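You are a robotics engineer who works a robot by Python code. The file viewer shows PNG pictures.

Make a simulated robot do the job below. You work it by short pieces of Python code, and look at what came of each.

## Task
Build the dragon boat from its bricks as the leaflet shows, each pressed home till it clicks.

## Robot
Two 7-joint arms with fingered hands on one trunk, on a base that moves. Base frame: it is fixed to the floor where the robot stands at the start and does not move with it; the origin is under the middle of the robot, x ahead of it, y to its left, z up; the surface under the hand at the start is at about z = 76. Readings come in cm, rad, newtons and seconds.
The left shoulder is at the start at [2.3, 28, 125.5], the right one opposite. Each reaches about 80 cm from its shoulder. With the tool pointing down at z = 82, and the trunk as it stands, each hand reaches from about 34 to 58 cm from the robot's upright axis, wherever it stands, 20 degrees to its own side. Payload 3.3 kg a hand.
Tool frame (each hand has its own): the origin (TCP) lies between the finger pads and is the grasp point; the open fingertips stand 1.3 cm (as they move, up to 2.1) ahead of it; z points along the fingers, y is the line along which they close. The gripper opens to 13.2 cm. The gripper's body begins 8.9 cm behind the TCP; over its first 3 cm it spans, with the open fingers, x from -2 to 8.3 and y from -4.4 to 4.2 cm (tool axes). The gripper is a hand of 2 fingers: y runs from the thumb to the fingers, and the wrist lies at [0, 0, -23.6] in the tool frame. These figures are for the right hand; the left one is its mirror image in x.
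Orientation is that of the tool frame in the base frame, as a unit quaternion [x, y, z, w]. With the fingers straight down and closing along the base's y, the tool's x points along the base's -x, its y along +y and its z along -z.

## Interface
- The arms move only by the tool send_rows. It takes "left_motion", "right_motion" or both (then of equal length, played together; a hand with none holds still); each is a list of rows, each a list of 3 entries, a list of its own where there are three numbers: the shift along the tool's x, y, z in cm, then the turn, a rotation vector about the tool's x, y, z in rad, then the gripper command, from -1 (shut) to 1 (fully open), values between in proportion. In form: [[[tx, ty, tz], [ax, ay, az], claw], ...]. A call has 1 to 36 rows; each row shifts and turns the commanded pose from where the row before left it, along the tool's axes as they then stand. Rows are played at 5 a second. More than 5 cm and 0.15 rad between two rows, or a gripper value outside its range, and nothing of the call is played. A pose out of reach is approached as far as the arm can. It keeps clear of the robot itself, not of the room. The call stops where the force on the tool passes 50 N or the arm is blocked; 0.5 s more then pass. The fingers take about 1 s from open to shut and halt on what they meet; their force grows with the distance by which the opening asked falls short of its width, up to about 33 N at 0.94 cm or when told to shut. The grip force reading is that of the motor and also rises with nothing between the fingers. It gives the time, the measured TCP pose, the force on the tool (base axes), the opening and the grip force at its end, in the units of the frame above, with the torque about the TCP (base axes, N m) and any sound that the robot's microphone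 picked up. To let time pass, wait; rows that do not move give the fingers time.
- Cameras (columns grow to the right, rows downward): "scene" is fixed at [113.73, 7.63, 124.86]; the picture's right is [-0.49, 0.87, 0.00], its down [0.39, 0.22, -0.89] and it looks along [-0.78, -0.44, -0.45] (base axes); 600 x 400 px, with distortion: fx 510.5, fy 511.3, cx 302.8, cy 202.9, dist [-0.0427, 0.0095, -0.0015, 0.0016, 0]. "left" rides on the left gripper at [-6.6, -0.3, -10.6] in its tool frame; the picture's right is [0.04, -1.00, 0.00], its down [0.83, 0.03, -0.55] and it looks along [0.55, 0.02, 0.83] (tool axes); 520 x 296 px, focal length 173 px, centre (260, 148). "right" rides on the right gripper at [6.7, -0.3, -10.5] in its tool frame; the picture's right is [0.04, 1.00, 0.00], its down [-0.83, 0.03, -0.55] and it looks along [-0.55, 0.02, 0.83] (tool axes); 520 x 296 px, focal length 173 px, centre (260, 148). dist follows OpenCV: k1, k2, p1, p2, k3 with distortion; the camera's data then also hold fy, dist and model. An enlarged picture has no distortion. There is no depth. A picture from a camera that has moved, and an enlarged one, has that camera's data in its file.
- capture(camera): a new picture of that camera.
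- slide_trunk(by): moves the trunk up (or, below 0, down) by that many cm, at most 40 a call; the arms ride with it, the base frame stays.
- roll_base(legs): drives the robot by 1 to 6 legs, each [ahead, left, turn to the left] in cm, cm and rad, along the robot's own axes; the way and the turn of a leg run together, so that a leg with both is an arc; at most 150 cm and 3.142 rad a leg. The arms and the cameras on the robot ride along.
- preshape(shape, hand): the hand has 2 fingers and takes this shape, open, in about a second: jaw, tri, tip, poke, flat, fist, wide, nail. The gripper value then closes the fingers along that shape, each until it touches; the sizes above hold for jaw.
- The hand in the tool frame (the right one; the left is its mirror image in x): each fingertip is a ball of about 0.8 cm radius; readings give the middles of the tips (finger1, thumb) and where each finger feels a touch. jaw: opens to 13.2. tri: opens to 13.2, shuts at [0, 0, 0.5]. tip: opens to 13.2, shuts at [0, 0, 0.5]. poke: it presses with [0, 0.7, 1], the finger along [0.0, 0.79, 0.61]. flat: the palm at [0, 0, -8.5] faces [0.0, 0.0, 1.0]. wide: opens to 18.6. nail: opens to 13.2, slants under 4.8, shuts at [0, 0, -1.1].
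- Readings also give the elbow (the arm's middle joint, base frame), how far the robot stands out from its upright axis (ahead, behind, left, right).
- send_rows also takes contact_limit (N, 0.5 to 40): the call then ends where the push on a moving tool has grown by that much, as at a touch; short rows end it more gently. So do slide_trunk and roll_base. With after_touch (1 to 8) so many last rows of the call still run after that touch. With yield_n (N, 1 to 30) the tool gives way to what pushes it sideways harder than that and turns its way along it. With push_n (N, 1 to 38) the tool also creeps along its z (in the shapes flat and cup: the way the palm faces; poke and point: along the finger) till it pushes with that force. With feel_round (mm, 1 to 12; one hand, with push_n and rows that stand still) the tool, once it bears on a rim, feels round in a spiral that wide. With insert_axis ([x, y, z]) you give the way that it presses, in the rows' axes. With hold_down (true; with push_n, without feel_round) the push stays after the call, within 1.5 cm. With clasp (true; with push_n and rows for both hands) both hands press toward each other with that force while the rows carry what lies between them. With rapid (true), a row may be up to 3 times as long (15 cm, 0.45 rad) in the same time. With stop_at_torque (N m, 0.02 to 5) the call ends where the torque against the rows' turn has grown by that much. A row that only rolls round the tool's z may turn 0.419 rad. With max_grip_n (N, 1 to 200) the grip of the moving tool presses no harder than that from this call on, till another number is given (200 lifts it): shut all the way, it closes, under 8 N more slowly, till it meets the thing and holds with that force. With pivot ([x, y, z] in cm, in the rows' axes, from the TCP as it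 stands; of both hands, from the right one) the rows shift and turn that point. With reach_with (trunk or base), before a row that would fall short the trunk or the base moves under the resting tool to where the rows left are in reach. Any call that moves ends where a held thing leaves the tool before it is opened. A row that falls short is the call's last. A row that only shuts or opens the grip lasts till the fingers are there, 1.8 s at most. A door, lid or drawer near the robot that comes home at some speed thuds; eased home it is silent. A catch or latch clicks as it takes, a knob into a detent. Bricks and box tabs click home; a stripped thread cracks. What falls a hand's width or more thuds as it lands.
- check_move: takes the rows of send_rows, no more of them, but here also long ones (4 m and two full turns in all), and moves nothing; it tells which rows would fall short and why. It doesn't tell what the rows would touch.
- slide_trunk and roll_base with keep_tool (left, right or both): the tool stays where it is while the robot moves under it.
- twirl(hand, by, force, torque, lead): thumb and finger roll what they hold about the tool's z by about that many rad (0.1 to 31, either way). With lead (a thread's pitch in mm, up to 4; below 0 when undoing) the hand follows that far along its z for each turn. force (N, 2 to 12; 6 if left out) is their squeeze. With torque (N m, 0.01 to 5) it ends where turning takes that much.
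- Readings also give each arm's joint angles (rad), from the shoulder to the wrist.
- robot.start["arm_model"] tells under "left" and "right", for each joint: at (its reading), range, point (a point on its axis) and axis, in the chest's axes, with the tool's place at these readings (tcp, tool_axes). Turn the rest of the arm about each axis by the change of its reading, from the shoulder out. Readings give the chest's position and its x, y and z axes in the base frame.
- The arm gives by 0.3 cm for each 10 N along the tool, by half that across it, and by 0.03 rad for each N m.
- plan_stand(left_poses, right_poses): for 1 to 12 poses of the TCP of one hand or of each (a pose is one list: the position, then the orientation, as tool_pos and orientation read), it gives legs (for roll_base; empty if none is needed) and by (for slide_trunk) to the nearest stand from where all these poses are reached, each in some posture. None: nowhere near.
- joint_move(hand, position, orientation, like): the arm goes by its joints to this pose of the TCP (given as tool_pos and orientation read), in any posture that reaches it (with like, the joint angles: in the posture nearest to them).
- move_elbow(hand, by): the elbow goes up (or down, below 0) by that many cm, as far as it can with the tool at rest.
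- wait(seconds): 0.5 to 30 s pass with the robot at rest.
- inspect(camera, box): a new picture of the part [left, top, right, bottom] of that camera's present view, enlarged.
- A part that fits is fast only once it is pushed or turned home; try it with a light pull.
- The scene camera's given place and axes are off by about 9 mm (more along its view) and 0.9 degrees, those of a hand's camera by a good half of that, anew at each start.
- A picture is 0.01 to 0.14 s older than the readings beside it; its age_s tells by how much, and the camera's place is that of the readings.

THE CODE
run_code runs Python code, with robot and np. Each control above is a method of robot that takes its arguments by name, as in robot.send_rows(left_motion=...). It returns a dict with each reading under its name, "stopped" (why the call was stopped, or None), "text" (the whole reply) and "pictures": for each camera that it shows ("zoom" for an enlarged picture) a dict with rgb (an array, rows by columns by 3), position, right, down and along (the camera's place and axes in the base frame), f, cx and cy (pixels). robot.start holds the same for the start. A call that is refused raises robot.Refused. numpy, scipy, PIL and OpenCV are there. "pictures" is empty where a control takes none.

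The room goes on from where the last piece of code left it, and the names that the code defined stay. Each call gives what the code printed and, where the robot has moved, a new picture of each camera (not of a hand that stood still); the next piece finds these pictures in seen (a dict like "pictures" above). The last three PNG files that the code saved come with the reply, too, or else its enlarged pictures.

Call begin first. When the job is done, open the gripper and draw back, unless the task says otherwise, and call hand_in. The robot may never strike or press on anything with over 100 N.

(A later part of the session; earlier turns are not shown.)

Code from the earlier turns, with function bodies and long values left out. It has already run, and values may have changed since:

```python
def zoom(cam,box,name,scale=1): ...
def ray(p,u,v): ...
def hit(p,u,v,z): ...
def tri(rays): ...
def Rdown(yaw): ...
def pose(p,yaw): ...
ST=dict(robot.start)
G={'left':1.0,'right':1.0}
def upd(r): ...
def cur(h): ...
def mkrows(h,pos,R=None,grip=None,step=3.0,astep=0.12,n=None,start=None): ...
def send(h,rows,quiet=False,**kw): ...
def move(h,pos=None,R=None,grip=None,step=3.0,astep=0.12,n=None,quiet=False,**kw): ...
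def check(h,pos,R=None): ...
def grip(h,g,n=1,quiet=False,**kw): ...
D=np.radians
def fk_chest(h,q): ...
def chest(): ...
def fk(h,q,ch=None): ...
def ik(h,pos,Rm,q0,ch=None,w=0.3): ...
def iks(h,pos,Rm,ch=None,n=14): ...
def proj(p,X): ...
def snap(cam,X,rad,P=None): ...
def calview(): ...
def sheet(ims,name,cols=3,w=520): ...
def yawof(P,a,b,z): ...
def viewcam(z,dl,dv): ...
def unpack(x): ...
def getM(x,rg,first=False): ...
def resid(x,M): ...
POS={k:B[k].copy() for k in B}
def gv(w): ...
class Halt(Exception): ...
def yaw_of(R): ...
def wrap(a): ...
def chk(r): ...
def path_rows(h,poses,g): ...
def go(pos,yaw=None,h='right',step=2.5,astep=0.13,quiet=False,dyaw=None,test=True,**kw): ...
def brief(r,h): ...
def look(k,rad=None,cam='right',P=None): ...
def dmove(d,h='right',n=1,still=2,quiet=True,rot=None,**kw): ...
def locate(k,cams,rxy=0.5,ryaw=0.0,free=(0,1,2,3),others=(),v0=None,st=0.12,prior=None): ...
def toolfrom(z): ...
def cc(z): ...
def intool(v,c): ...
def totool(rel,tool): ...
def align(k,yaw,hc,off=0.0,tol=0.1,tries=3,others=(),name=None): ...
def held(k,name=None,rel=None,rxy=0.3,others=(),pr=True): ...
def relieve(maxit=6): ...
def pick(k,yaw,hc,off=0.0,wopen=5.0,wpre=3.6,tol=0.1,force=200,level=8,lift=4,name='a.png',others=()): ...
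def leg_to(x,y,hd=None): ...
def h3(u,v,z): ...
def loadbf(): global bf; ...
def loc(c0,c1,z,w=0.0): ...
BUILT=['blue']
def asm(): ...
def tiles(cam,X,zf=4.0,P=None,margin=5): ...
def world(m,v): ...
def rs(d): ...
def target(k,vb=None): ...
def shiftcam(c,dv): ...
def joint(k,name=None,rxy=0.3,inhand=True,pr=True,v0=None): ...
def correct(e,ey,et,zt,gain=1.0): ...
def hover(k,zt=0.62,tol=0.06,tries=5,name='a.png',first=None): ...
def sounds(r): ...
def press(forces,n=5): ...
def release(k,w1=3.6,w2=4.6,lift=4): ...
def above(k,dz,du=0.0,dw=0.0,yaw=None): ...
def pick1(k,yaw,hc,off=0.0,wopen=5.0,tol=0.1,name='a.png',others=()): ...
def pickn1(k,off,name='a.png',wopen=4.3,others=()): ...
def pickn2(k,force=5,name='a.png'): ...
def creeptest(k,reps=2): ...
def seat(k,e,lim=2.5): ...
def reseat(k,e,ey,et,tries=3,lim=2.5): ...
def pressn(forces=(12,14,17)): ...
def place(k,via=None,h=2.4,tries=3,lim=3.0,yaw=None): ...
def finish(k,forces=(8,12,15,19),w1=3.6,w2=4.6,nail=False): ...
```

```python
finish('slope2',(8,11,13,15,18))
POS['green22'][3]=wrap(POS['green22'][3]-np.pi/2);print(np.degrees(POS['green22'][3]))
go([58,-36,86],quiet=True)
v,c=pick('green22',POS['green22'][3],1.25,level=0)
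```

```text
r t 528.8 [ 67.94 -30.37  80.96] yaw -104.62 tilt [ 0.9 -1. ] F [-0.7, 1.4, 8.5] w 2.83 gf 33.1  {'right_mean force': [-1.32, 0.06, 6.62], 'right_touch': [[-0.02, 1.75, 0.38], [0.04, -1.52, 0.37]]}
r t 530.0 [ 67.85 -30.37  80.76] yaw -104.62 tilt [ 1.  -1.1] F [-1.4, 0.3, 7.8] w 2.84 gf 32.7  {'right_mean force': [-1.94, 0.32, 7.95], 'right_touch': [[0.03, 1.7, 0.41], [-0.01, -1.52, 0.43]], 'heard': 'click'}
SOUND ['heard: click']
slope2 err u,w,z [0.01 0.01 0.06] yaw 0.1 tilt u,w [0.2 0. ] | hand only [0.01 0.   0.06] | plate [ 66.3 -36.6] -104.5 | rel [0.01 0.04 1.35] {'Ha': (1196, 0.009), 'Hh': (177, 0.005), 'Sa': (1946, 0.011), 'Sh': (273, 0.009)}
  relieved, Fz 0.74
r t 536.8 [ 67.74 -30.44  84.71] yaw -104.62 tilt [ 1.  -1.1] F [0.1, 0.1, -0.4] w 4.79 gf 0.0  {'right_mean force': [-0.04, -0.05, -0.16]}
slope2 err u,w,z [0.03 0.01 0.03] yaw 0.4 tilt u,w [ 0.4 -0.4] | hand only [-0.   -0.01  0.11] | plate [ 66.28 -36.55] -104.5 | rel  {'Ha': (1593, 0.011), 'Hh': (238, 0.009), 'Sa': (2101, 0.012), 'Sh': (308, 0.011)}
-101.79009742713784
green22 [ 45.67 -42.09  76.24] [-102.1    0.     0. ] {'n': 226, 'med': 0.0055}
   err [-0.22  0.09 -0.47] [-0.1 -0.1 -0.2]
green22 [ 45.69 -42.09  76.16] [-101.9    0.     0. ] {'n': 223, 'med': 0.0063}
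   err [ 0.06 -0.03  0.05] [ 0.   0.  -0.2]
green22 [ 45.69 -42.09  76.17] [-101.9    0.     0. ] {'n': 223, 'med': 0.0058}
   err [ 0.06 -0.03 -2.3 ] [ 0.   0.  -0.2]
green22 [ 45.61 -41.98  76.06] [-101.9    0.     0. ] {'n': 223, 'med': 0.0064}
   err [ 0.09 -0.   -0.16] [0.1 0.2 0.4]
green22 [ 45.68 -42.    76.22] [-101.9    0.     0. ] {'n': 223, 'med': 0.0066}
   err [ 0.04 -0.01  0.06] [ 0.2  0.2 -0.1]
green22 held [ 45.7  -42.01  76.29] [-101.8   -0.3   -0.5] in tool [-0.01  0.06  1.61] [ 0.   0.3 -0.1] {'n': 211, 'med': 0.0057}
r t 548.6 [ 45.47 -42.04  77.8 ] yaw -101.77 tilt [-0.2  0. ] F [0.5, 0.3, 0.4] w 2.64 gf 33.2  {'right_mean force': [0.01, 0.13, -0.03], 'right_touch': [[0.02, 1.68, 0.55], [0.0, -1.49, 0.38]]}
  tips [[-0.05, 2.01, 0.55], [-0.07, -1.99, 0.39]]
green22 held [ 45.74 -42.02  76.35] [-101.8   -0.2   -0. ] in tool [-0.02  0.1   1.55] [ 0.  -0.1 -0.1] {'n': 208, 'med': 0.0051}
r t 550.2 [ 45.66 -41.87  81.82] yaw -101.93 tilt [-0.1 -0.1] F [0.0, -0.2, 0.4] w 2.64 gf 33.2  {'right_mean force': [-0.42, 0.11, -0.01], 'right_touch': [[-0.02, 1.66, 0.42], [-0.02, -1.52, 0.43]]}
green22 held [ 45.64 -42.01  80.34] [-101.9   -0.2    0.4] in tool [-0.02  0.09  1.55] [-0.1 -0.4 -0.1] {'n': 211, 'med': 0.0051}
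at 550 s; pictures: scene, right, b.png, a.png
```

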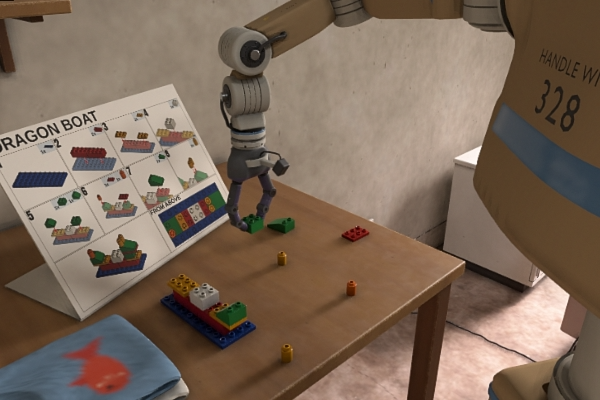

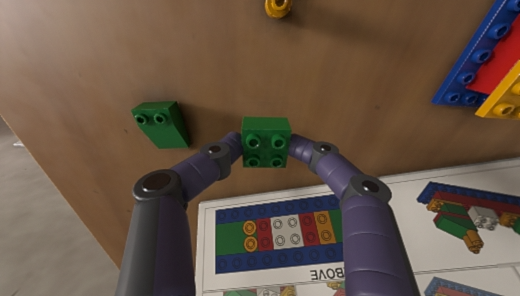

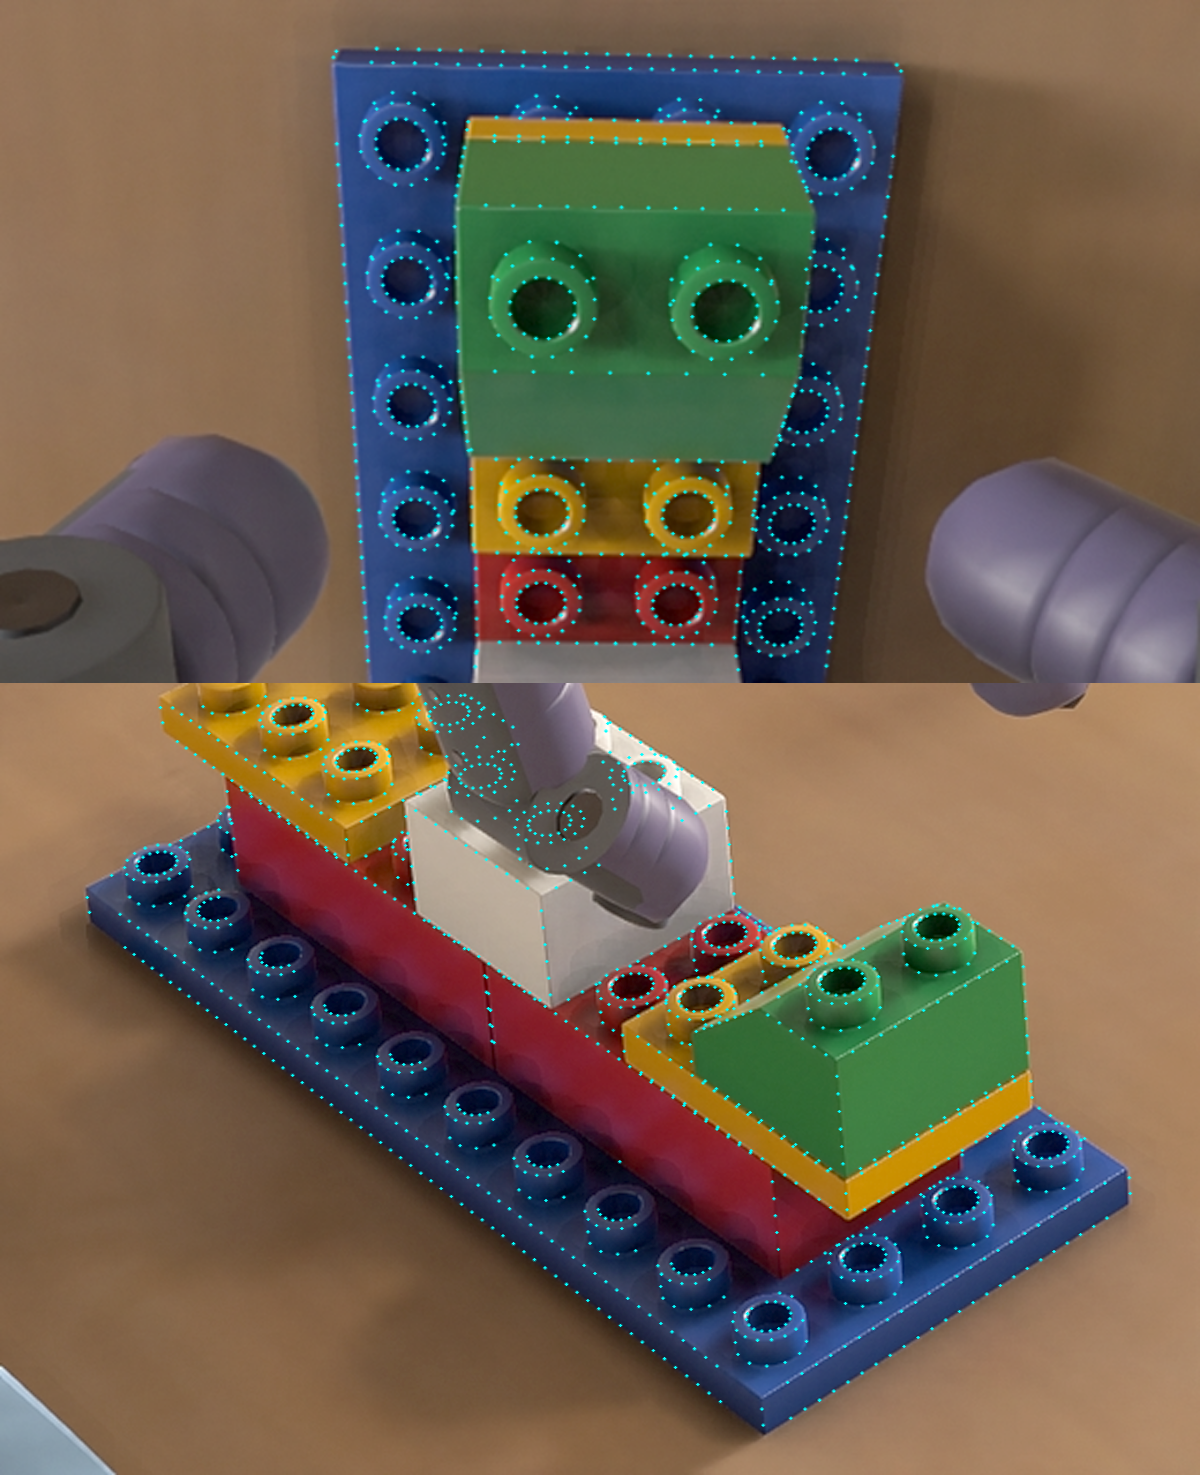

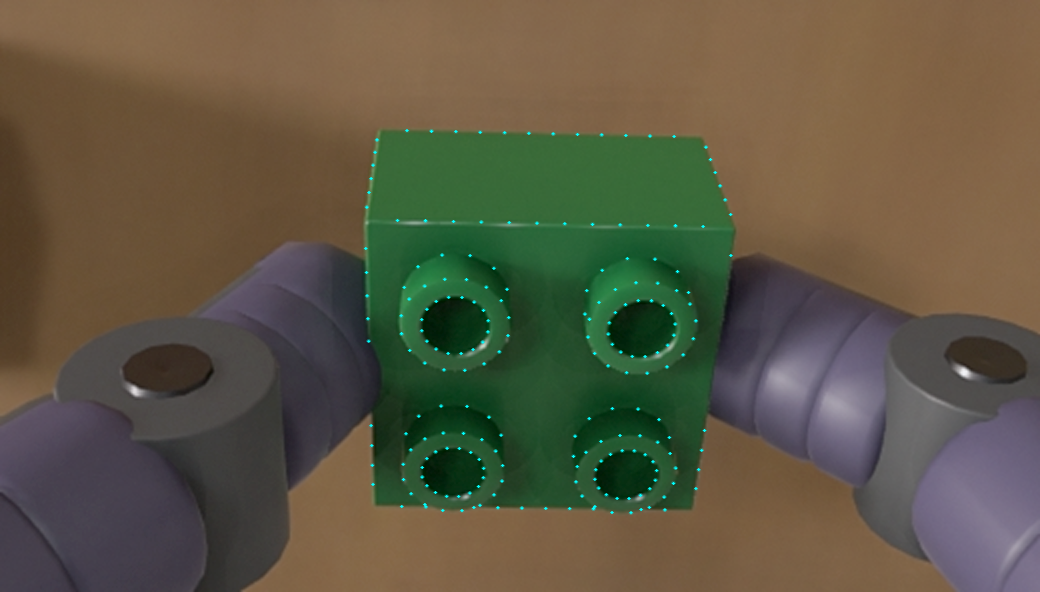

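```python
e,ey,et=place('green22')
```

```text
r t 553.5 [ 65.1 -41.5  84.6] yaw -104.54 tilt [ 0.  -0.4] F [0.7, 0.5, -0.5] w 2.64 gf 32.5  {'right_touch': [[-0.06, 1.71, 0.46], [0.0, -1.46, 0.42]]}
green22 err u,w,z [0.03 0.17 2.57] yaw 0.1 tilt u,w [-0.3  0.3] | hand only [0.05 0.16 2.53] | plate [ 66.28 -36.55] -104.5 | rel [0.03 0.08 1.49] {'Ha': (1380, 0.009), 'Hh': (232, 0.006), 'Sa': (2312, 0.012), 'Sh': (198, 0.009)}
green22 err u,w,z [ 0.09 -0.03  0.67] yaw 0.1 tilt u,w [-0.2  0.1] | hand only [ 0.11 -0.04  0.65] | plate [ 66.28 -36.55] -104.5 | rel [0.01 0.09 1.5 ] {'Ha': (1168, 0.009), 'Hh': (231, 0.006), 'Sa': (2218, 0.012), 'Sh': (222, 0.01)}
green22 err u,w,z [ 0.02 -0.07  0.63] yaw 0.1 tilt u,w [-0.2 -0. ] | hand only [ 0.03 -0.07  0.61] | plate [ 66.28 -36.55] -104.5 | rel [0.01 0.09 1.5 ] {'Ha': (1167, 0.009), 'Hh': (232, 0.006), 'Sa': (2182, 0.012), 'Sh': (219, 0.01)}
stopped in row 6 (right hand): the force on the tool changed by as much as was asked; the commanded pose now lies on the row's line, as far along as the tool got []
green22 err u,w,z [0.   0.01 0.34] yaw 0.1 tilt u,w [-0.3 -0.4] | hand only [0.01 0.   0.31] | plate [ 66.32 -36.55] -104.4 | rel [-0.    0.09  1.49] {'Ha': (1133, 0.009), 'Hh': (232, 0.006), 'Sa': (2186, 0.012), 'Sh': (228, 0.01)}
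at 560 s; pictures: scene, right, a.png
```

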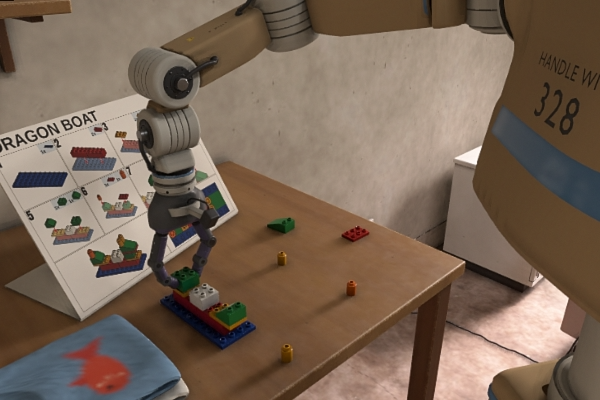

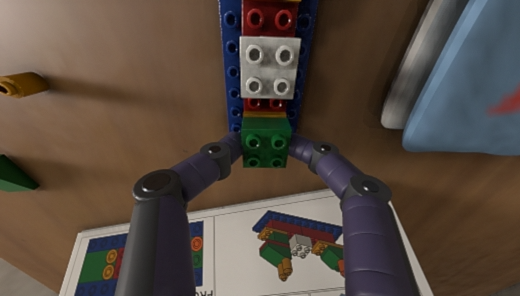

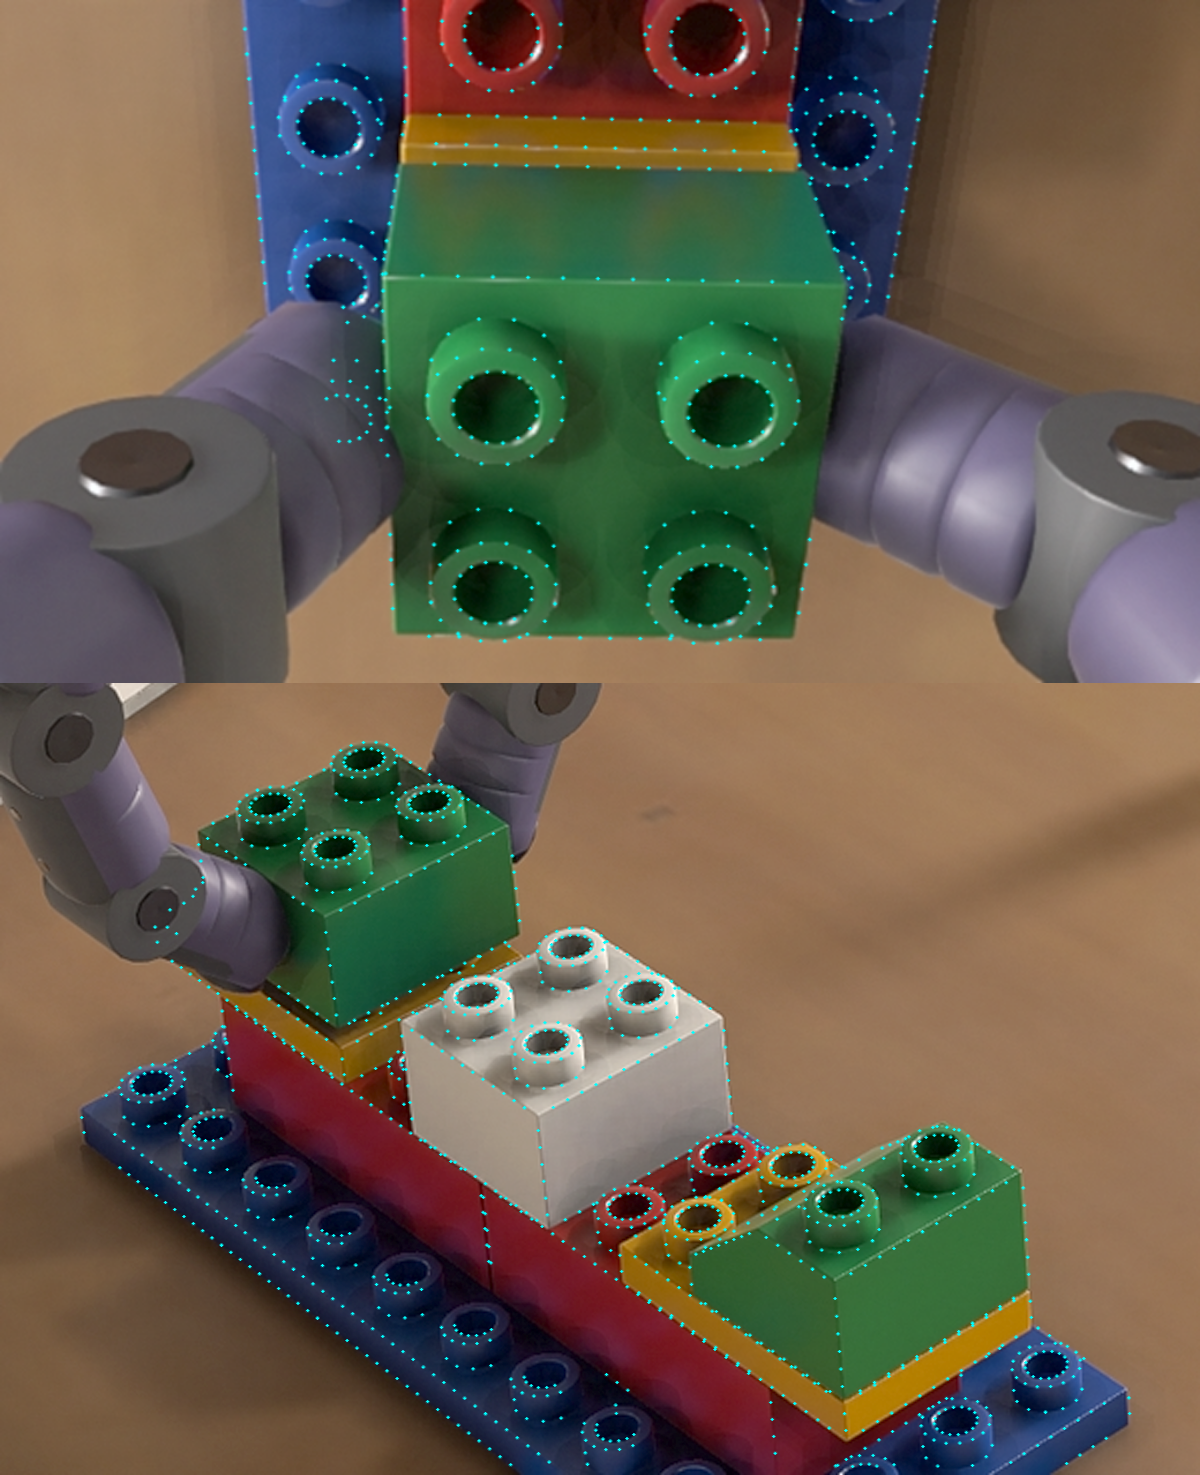

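```python
finish('green22',(8,11,14,17,20))
go([50,-36,86],D(-70),quiet=True)
r=upd(robot.slide_trunk(by=4,keep_tool='right'));brief(r,'right')
go([33,-28,84],POS['redpl'][3]);print(ST['right_joint angles'])
r=upd(robot.preshape(shape='nail',hand='right'));G['right']=1.0
v,c=pickn1('redpl',-0.8)
```

```text
r t 561.5 [ 65.12 -41.22  81.02] yaw -104.54 tilt [-0.1 -0.4] F [-1.2, 1.1, 7.3] w 2.69 gf 33.1  {'right_mean force': [-1.2, 0.51, 5.49], 'right_touch': [[0.01, 1.71, 0.41], [-0.01, -1.52, 0.41]]}
r t 562.8 [ 65.21 -41.16  80.93] yaw -104.54 tilt [-0.1 -0.4] F [-2.9, 0.8, 9.1] w 2.69 gf 33.1  {'right_mean force': [-2.42, 0.96, 7.86], 'right_touch': [[0.0, 1.71, 0.42], [0.0, -1.5, 0.38]]}
r t 564.0 [ 65.07 -41.07  80.72] yaw -104.54 tilt [-0.2 -0.6] F [-2.1, -0.3, 15.6] w 2.72 gf 33.0  {'right_mean force': [-2.04, 1.7, 11.51], 'right_touch': [[-0.01, 1.73, 0.48], [0.01, -1.48, 0.43]], 'heard': 'click'}
SOUND ['heard: click']
green22 err u,w,z [0.01 0.01 0.01] yaw 0.2 tilt u,w [ 0.3 -0.4] | hand only [ 0.03  0.   -0.05] | plate [ 66.36 -36.56] -104.4 | rel [0.   0.09 1.38] {'Ha': (1131, 0.009), 'Hh': (232, 0.007), 'Sa': (2184, 0.012), 'Sh': (228, 0.011)}
  relieved, Fz 1.45
r t 570.9 [ 65.05 -41.08  85.01] yaw -104.54 tilt [-0.1 -0.5] F [-0.4, -0.8, 0.5] w 4.67 gf 0.1  {'right_mean force': [-0.05, 0.15, -0.17]}
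green22 err u,w,z [0.   0.02 0.01] yaw 0.1 tilt u,w [ 0.4 -0.4] | hand only [ 0.01 -0.   -0.01] | plate [ 66.33 -36.59] -104.6 | rel  {'Ha': (1116, 0.01), 'Hh': (216, 0.008), 'Sa': (2263, 0.012), 'Sh': (246, 0.011)}
r t 573.9 [ 49.86 -36.09  85.56] yaw -70.30 tilt [0.  0.3] F [-0.4, 0.5, 0.3] w 4.67 gf 0.0  
r t 576.0 [ 33.04 -28.06  84.13] yaw -17.95 tilt [-0.  -0.1] F [-0.5, -1.4, 0.1] w 4.67 gf 0.0  
[1.421, 1.859, -2.051, 2.018, -0.969, -0.215, -0.44]
redpl [ 31.86 -26.66  76.19] [-18.4   0.    0. ] {'n': 295, 'med': 0.0073}
   err [ 0.   -0.03 -1.17] [0.2 0.1 0.2]
redpl [ 31.81 -26.59  76.12] [-18.3   0.    0. ] {'n': 293, 'med': 0.0069}
   err [0.05 0.11 0.01] [-0.1 -0.  -0.1]
redpl [ 31.81 -26.59  76.12] [-18.3   0.    0. ] {'n': 291, 'med': 0.0067}
   err [ 0.05  0.11 -2.19] [-0.1 -0.  -0.1]
redpl [ 31.8  -26.68  76.17] [-18.3   0.    0. ] {'n': 288, 'med': 0.0073}
   err [-0.02  0.09 -0.1 ] [-0.1  0.  -0.1]
at 584 s; pictures: scene, right, left, b.png, a.png
```

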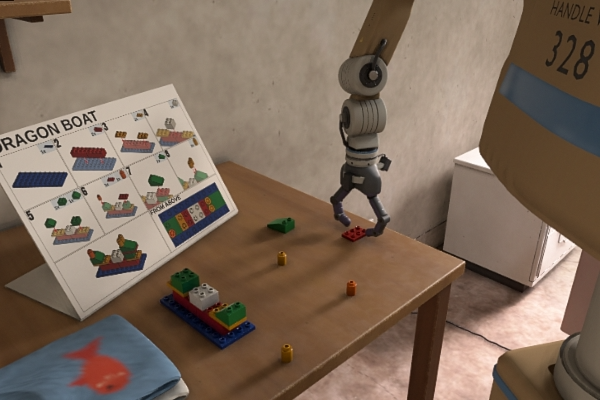

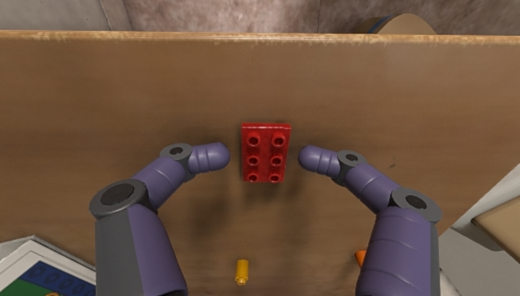

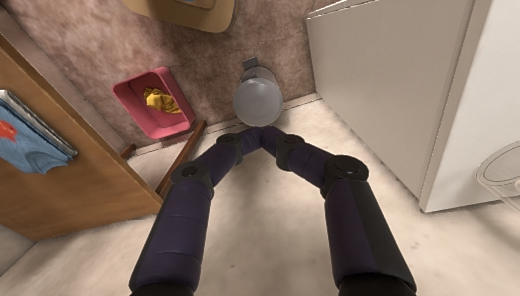

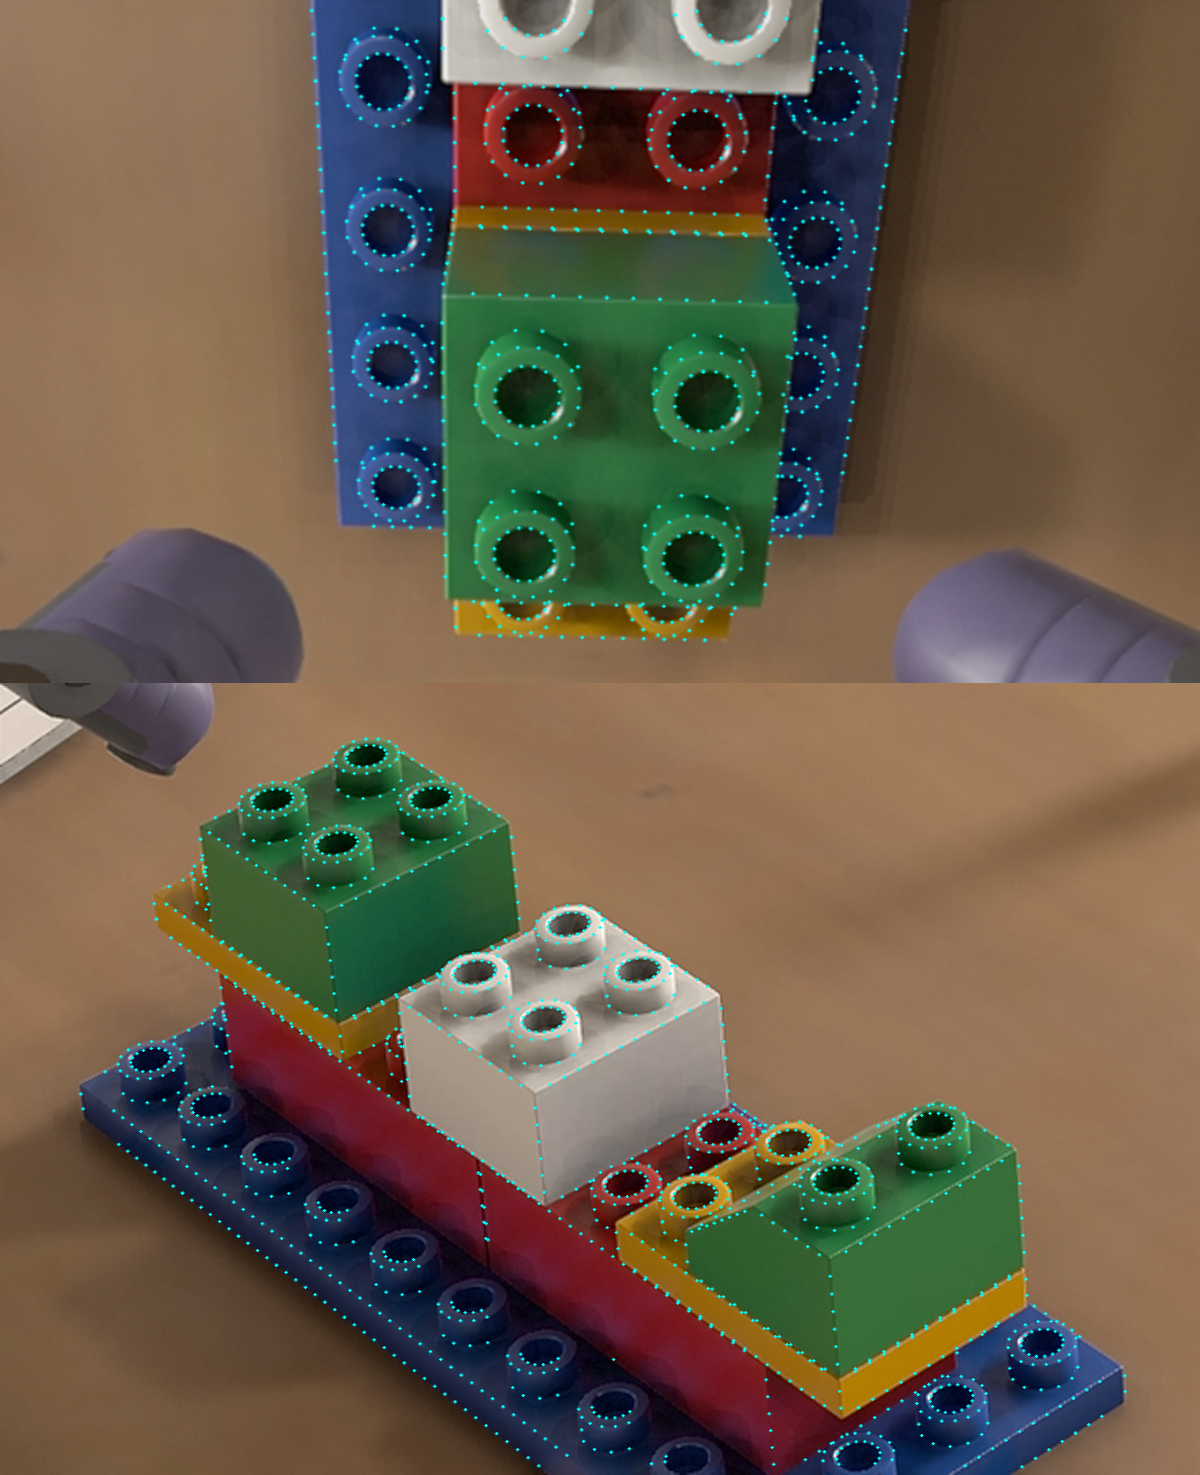

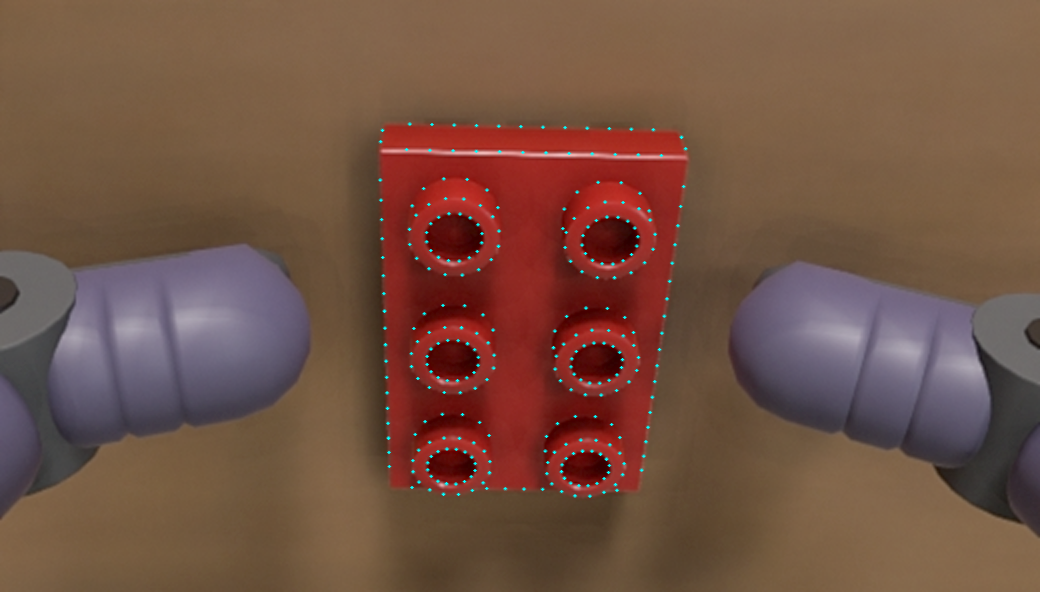

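```python
v,c=pickn2('redpl')
dmove([0,0,0.5],n=2)
creeptest('redpl')
```

```text
stopped in row 10 (right hand): the force on the tool changed by as much as was asked; the commanded pose now lies on the row's line, as far along as the tool got [31.09, -26.25, 75.72]
r t 587.8 [ 31.1  -26.25  75.71] yaw -18.30 tilt [ 0.2 -0. ] F [-1.0, 2.1, 4.0] w 4.24 gf 0.1  {'right_mean force': [-0.33, 0.85, 2.28], 'right_touch': [[0.03, 2.6, -0.23], [-0.07, -3.01, -0.38]]}
r t 589.0 [ 31.07 -26.32  75.57] yaw -18.30 tilt [0. 0.] F [-0.6, -0.5, 0.6] w 2.86 gf 5.1  {'right_mean force': [-0.18, -0.01, 2.37], 'right_touch': [[-0.02, 1.47, -0.99], [0.01, -1.68, -1.07]]}
[[-0.01, 2.17, -1.24], [0.09, -2.37, -1.22]]
redpl held [ 32.   -26.65  76.21] [-18.8  -0.1  -0.3] in tool [-0.92 -0.14 -0.52] [-0.6 -0.  -0.2] {'n': 276, 'med': 0.007}
r t 590.1 [ 30.97 -26.17  76.27] yaw -18.30 tilt [ 0.1 -0. ] F [0.3, -0.7, 0.2] w 2.51 gf 5.9  {'right_mean force': [0.01, 0.18, 0.33], 'right_touch': [[0.03, 1.53, -0.36], [-0.01, -1.68, -0.39]]}
[[0.01, 2.0, -1.13], [-0.04, -2.23, -1.05]]
redpl held [ 31.87 -26.62  76.43] [-18.4  -0.    0.5] in tool [-0.93 -0.13 -0.07] [-0.1 -0.3  0.5] {'n': 277, 'med': 0.0062}
r t 593.7 [ 31.05 -26.25  76.92] yaw -18.30 tilt [ 0.1 -0.1] F [-0.8, -0.3, 0.8] w 2.48 gf 4.2  {'right_touch': [[0.03, 1.39, -0.35], [0.02, -1.72, -0.42]]}
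redpl held [ 31.92 -26.59  77.01] [-18.4  -0.9   0.9] in tool [-0.94 -0.12 -0.05] [-0.2 -1.2  0.6] {'n': 274, 'med': 0.0063}
r t 596.6 [ 31.08 -26.23  76.83] yaw -18.30 tilt [ 0.1 -0.1] F [0.3, -0.1, -0.4] w 2.48 gf 4.3  {'right_touch': [[-0.03, 1.53, -0.39], [-0.07, -1.67, -0.39]]}
redpl held [ 31.97 -26.77  76.9 ] [-18.5  -0.9   0.9] in tool [-0.94 -0.13 -0.06] [-0.2 -1.3  0.6] {'n': 273, 'med': 0.0064}
at 597 s; pictures: scene, right, a.png
```

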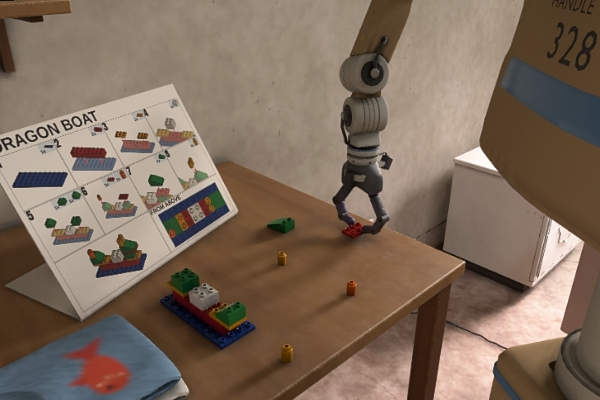

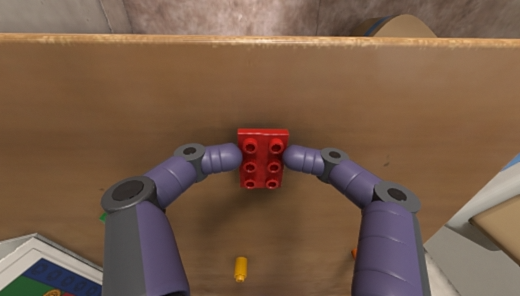

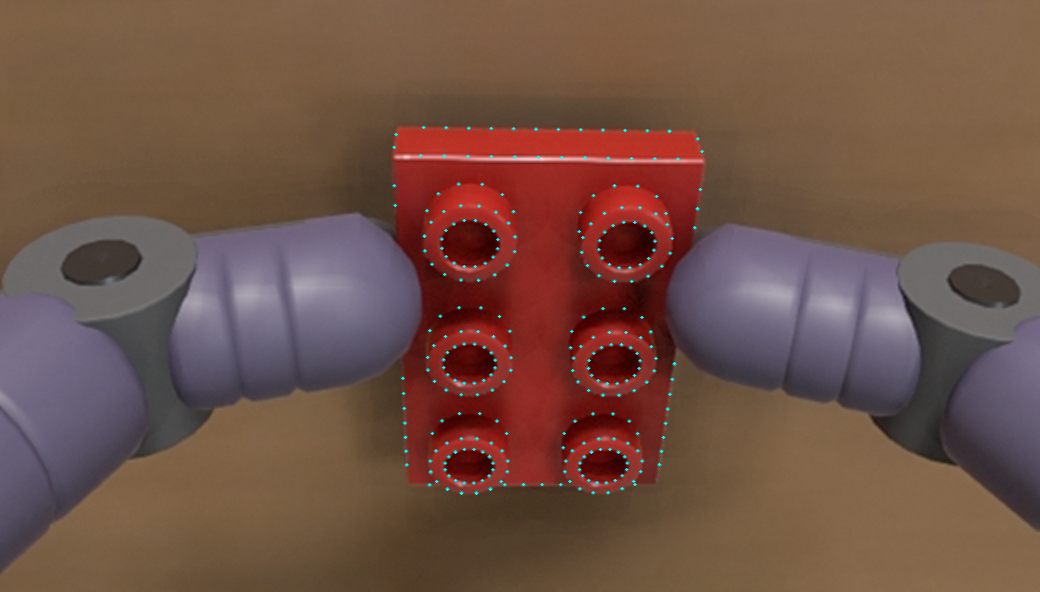

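```python
chk(dmove([0,0,4],n=6));held('redpl')
go([44,-29,82],D(-55),step=1.5,astep=0.1);held('redpl')
go([55,-38,84.5],D(-95),step=1.5,astep=0.1);held('redpl')
e,ey,et=place('redpl',h=1.8,lim=2.5)
```

```text
redpl held [ 31.91 -26.63  81.07] [-18.4   0.8   0.4] in tool [-0.96 -0.13 -0.  ] [-0.2  0.6  0.7] {'n': 274, 'med': 0.0066}
r t 600.6 [ 44.01 -29.18  82.13] yaw -54.92 tilt [-0.2 -0. ] F [-0.2, 0.0, 0.4] w 2.43 gf 4.7  {'right_touch': [[0.01, 1.57, -0.41], [-0.01, -1.7, -0.22]]}
redpl held [ 44.4  -29.99  82.25] [-55.1   1.   -0.1] in tool [-0.97 -0.13  0.01] [-0.2  0.6  0.8] {'n': 273, 'med': 0.0068}
r t 603.1 [ 55.01 -37.84  84.38] yaw -95.11 tilt [ 0.1 -0.1] F [-0.4, -0.5, -0.2] w 2.42 gf 5.2  {'right_touch': [[0.01, 1.51, -0.42], [0.06, -1.7, -0.32]]}
redpl held [ 54.93 -38.69  84.48] [-95.2   1.1  -0.8] in tool [-0.97 -0.12  0.02] [-0.2  0.6  0.9] {'n': 271, 'med': 0.0066}
r t 605.4 [ 64.87 -40.97  84.42] yaw -104.54 tilt [-0.1  0.1] F [0.4, 0.7, 0.3] w 2.42 gf 4.6  {'right_touch': [[0.09, 1.56, -0.36], [-0.01, -1.65, -0.27]]}
redpl err u,w,z [ 0.1  -0.1   1.96] yaw -0.2 tilt u,w [-2.3  1.4] | hand only [ 0.14 -0.11  1.92] | plate [ 66.33 -36.59] -104.6 | rel [-0.9  -0.07 -0.07] {'Ha': (1210, 0.009), 'Hh': (347, 0.006), 'Sa': (2164, 0.012), 'Sh': (245, 0.011)}
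redpl err u,w,z [ 0.05 -0.07  0.64] yaw -0.2 tilt u,w [1. 0.] | hand only [ 0.07 -0.08  0.62] | plate [ 66.33 -36.59] -104.6 | rel [-0.91 -0.09 -0.05] {'Ha': (1062, 0.008), 'Hh': (348, 0.005), 'Sa': (2169, 0.012), 'Sh': (240, 0.012)}
redpl err u,w,z [-0.04  0.05  0.63] yaw 0.3 tilt u,w [0.1 0.1] | hand only [-0.03  0.04  0.61] | plate [ 66.33 -36.59] -104.6 | rel [-0.91 -0.09 -0.05] {'Ha': (1095, 0.008), 'Hh': (337, 0.005), 'Sa': (2163, 0.012), 'Sh': (239, 0.012)}
stopped in row 7 (right hand): the force on the tool changed by as much as was asked; the commanded pose now lies on the row's line, as far along as the tool got []
redpl err u,w,z [-0.02  0.    0.35] yaw 0.0 tilt u,w [ 0.2 -0.2] | hand only [-0.01 -0.01  0.34] | plate [ 66.32 -36.58] -104.3 | rel [-0.92 -0.1  -0.06] {'Ha': (1066, 0.008), 'Hh': (339, 0.006), 'Sa': (2196, 0.012), 'Sh': (241, 0.013)}
at 612 s; pictures: scene, right, a.png
```

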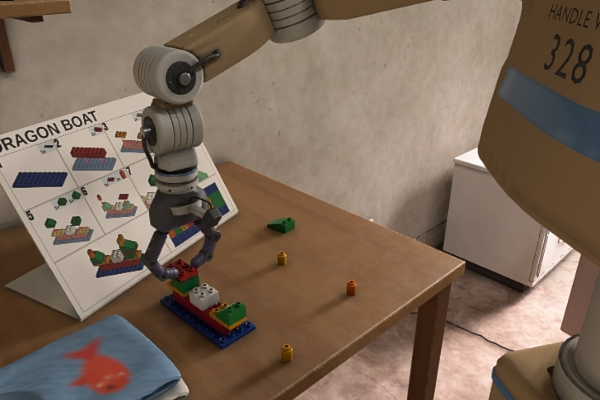

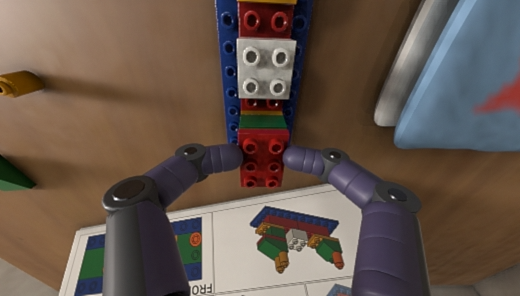

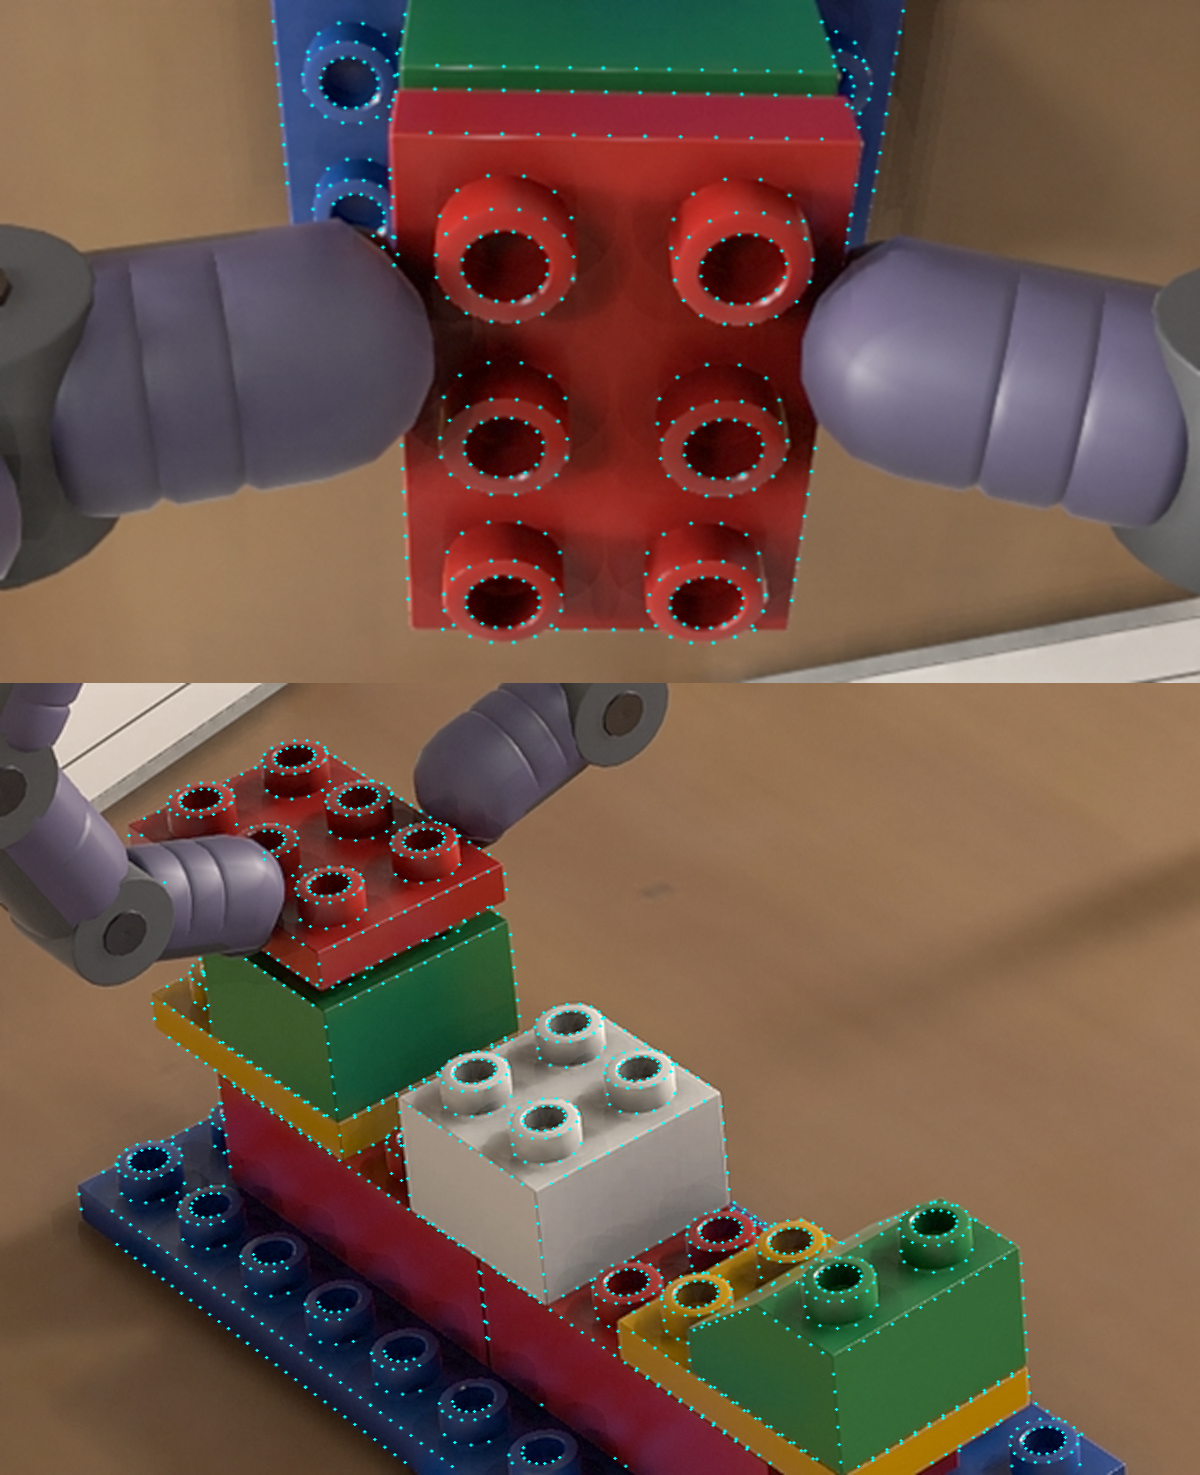

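```python
finish('redpl',(12,14,17),3.6,4.3,nail=True)
go([58,-30,87],quiet=True);go([53,-22,84],D(-104))
r=upd(robot.preshape(shape='jaw',hand='right'));G['right']=1.0
grip('right',gv(3.4),max_grip_n=200);grip('right',gv(3.4),2);print(ST['right_joint angles'])
v,c=pick1('orange',D(-104),1.15,wopen=3.4,tol=0.07)
```

```text
r t 612.7 [ 65.29 -41.03  81.54] yaw -104.24 tilt [-1.7 -1. ] F [-1.5, 0.6, 3.2] w 2.45 gf 8.1  {'right_mean force': [-0.12, 0.22, 2.6], 'right_touch': [[-0.01, 1.54, -0.39], [0.01, -1.64, -0.34]]}
r t 613.9 [ 65.28 -41.04  81.53] yaw -104.15 tilt [-1.7 -1. ] F [-0.5, 2.0, 7.8] w 2.46 gf 16.1  {'right_mean force': [-1.54, 0.78, 7.18], 'right_touch': [[-0.01, 1.46, -0.33], [-0.09, -1.73, -0.41]]}
r t 615.1 [ 65.32 -41.15  81.37] yaw -104.40 tilt [-1.8 -1. ] F [-1.0, -1.0, 10.5] w 2.53 gf 16.1  {'right_mean force': [-1.28, 0.54, 9.46], 'right_touch': [[0.03, 1.49, -0.5], [-0.02, -1.66, -0.42]]}
r t 616.3 [ 65.45 -41.07  81.29] yaw -104.40 tilt [-1.8 -1. ] F [-2.2, 0.1, 13.6] w 2.55 gf 15.8  {'right_mean force': [-1.45, -0.92, 11.69], 'right_touch': [[0.01, 1.42, -0.47], [-0.02, -1.66, -0.42]]}
r t 617.5 [ 65.46 -41.12  81.18] yaw -104.24 tilt [-1.8 -1. ] F [-3.0, 1.9, 16.6] w 2.59 gf 16.0  {'right_mean force': [-2.29, 1.04, 15.05], 'right_touch': [[-0.01, 1.49, -0.58], [-0.04, -1.76, -0.56]], 'heard': 'click'}
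SOUND ['heard: click']
redpl err u,w,z [-0.02  0.01  0.01] yaw -0.1 tilt u,w [0.1 0.1] | hand only [-0.    0.   -0.01] | plate [ 66.32 -36.59] -104.3 | rel [-0.91 -0.13 -0.18] {'Ha': (1023, 0.008), 'Hh': (330, 0.006), 'Sa': (2225, 0.012), 'Sh': (249, 0.011)}
  relieved, Fz 1.56
r t 625.6 [ 65.37 -41.08  85.18] yaw -104.24 tilt [-1.7 -1.2] F [-0.4, -0.1, 0.1] w 4.05 gf 0.0  {'right_mean force': [0.23, -0.11, -0.29]}
redpl err u,w,z [-0.02  0.01  0.02] yaw -0.1 tilt u,w [0.3 0.1] | hand only [ 0.01 -0.   -0.04] | plate [ 66.38 -36.61] -104.2 | rel  {'Ha': (1011, 0.009), 'Hh': (304, 0.007), 'Sa': (2235, 0.013), 'Sh': (291, 0.011)}
r t 628.8 [ 53.06 -21.94  83.76] yaw -104.22 tilt [-0.1 -0.1] F [0.0, -1.1, 0.4] w 4.05 gf 0.2  
r t 631.9 [ 53.07 -21.95  83.76] yaw -104.22 tilt [ 0.1 -0.1] F [-0.4, 0.4, 0.0] w 2.89 gf 0.1  {'right_mean force': [-0.08, -0.08, -0.03]}
  tips [[0.03, 1.39, 0.15], [0.01, -2.04, 0.3]]
r t 632.4 [ 53.07 -21.95  83.76] yaw -104.22 tilt [ 0.1 -0.1] F [0.2, -0.1, -1.0] w 3.33 gf 0.1  {'right_mean force': [0.0, -0.07, -0.3]}
  tips [[0.02, 2.54, 0.54], [0.02, -2.51, 0.51]]
[1.253, 1.14, -1.845, 2.278, -1.197, -0.471, 2.051]
orange [ 50.27 -19.23  76.34] [0. 0. 0.] {'n': 81, 'med': 0.0052}
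   err [-0.08  0.04 -0.43] [-0.   0.2  0.2]
orange [ 50.32 -19.25  76.3 ] [0. 0. 0.] {'n': 79, 'med': 0.0054}
   err [ 0.01  0.07 -0.08] [-0.2  0.1 -0.3]
orange [ 50.31 -19.26  76.28] [0. 0. 0.] {'n': 82, 'med': 0.0051}
   err [ 0.    0.06 -2.54] [-0.2  0.1 -0.3]
orange [ 50.28 -19.26  76.13] [0. 0. 0.] {'n': 80, 'med': 0.0066}
   err [-0.13  0.04  0.09] [ 0.1 -0.4  0.2]
orange [ 50.18 -19.29  76.27] [0. 0. 0.] {'n': 80, 'med': 0.0071}
   err [ 0.05 -0.08  0.  ] [0.3 0.3 0.2]
orange [ 50.21 -19.23  76.1 ] [0. 0. 0.] {'n': 82, 'med': 0.0069}
   err [ 0.03 -0.04  0.02] [-0.3 -0.  -0.2]
at 638 s; pictures: scene, right, b.png, a.png
```

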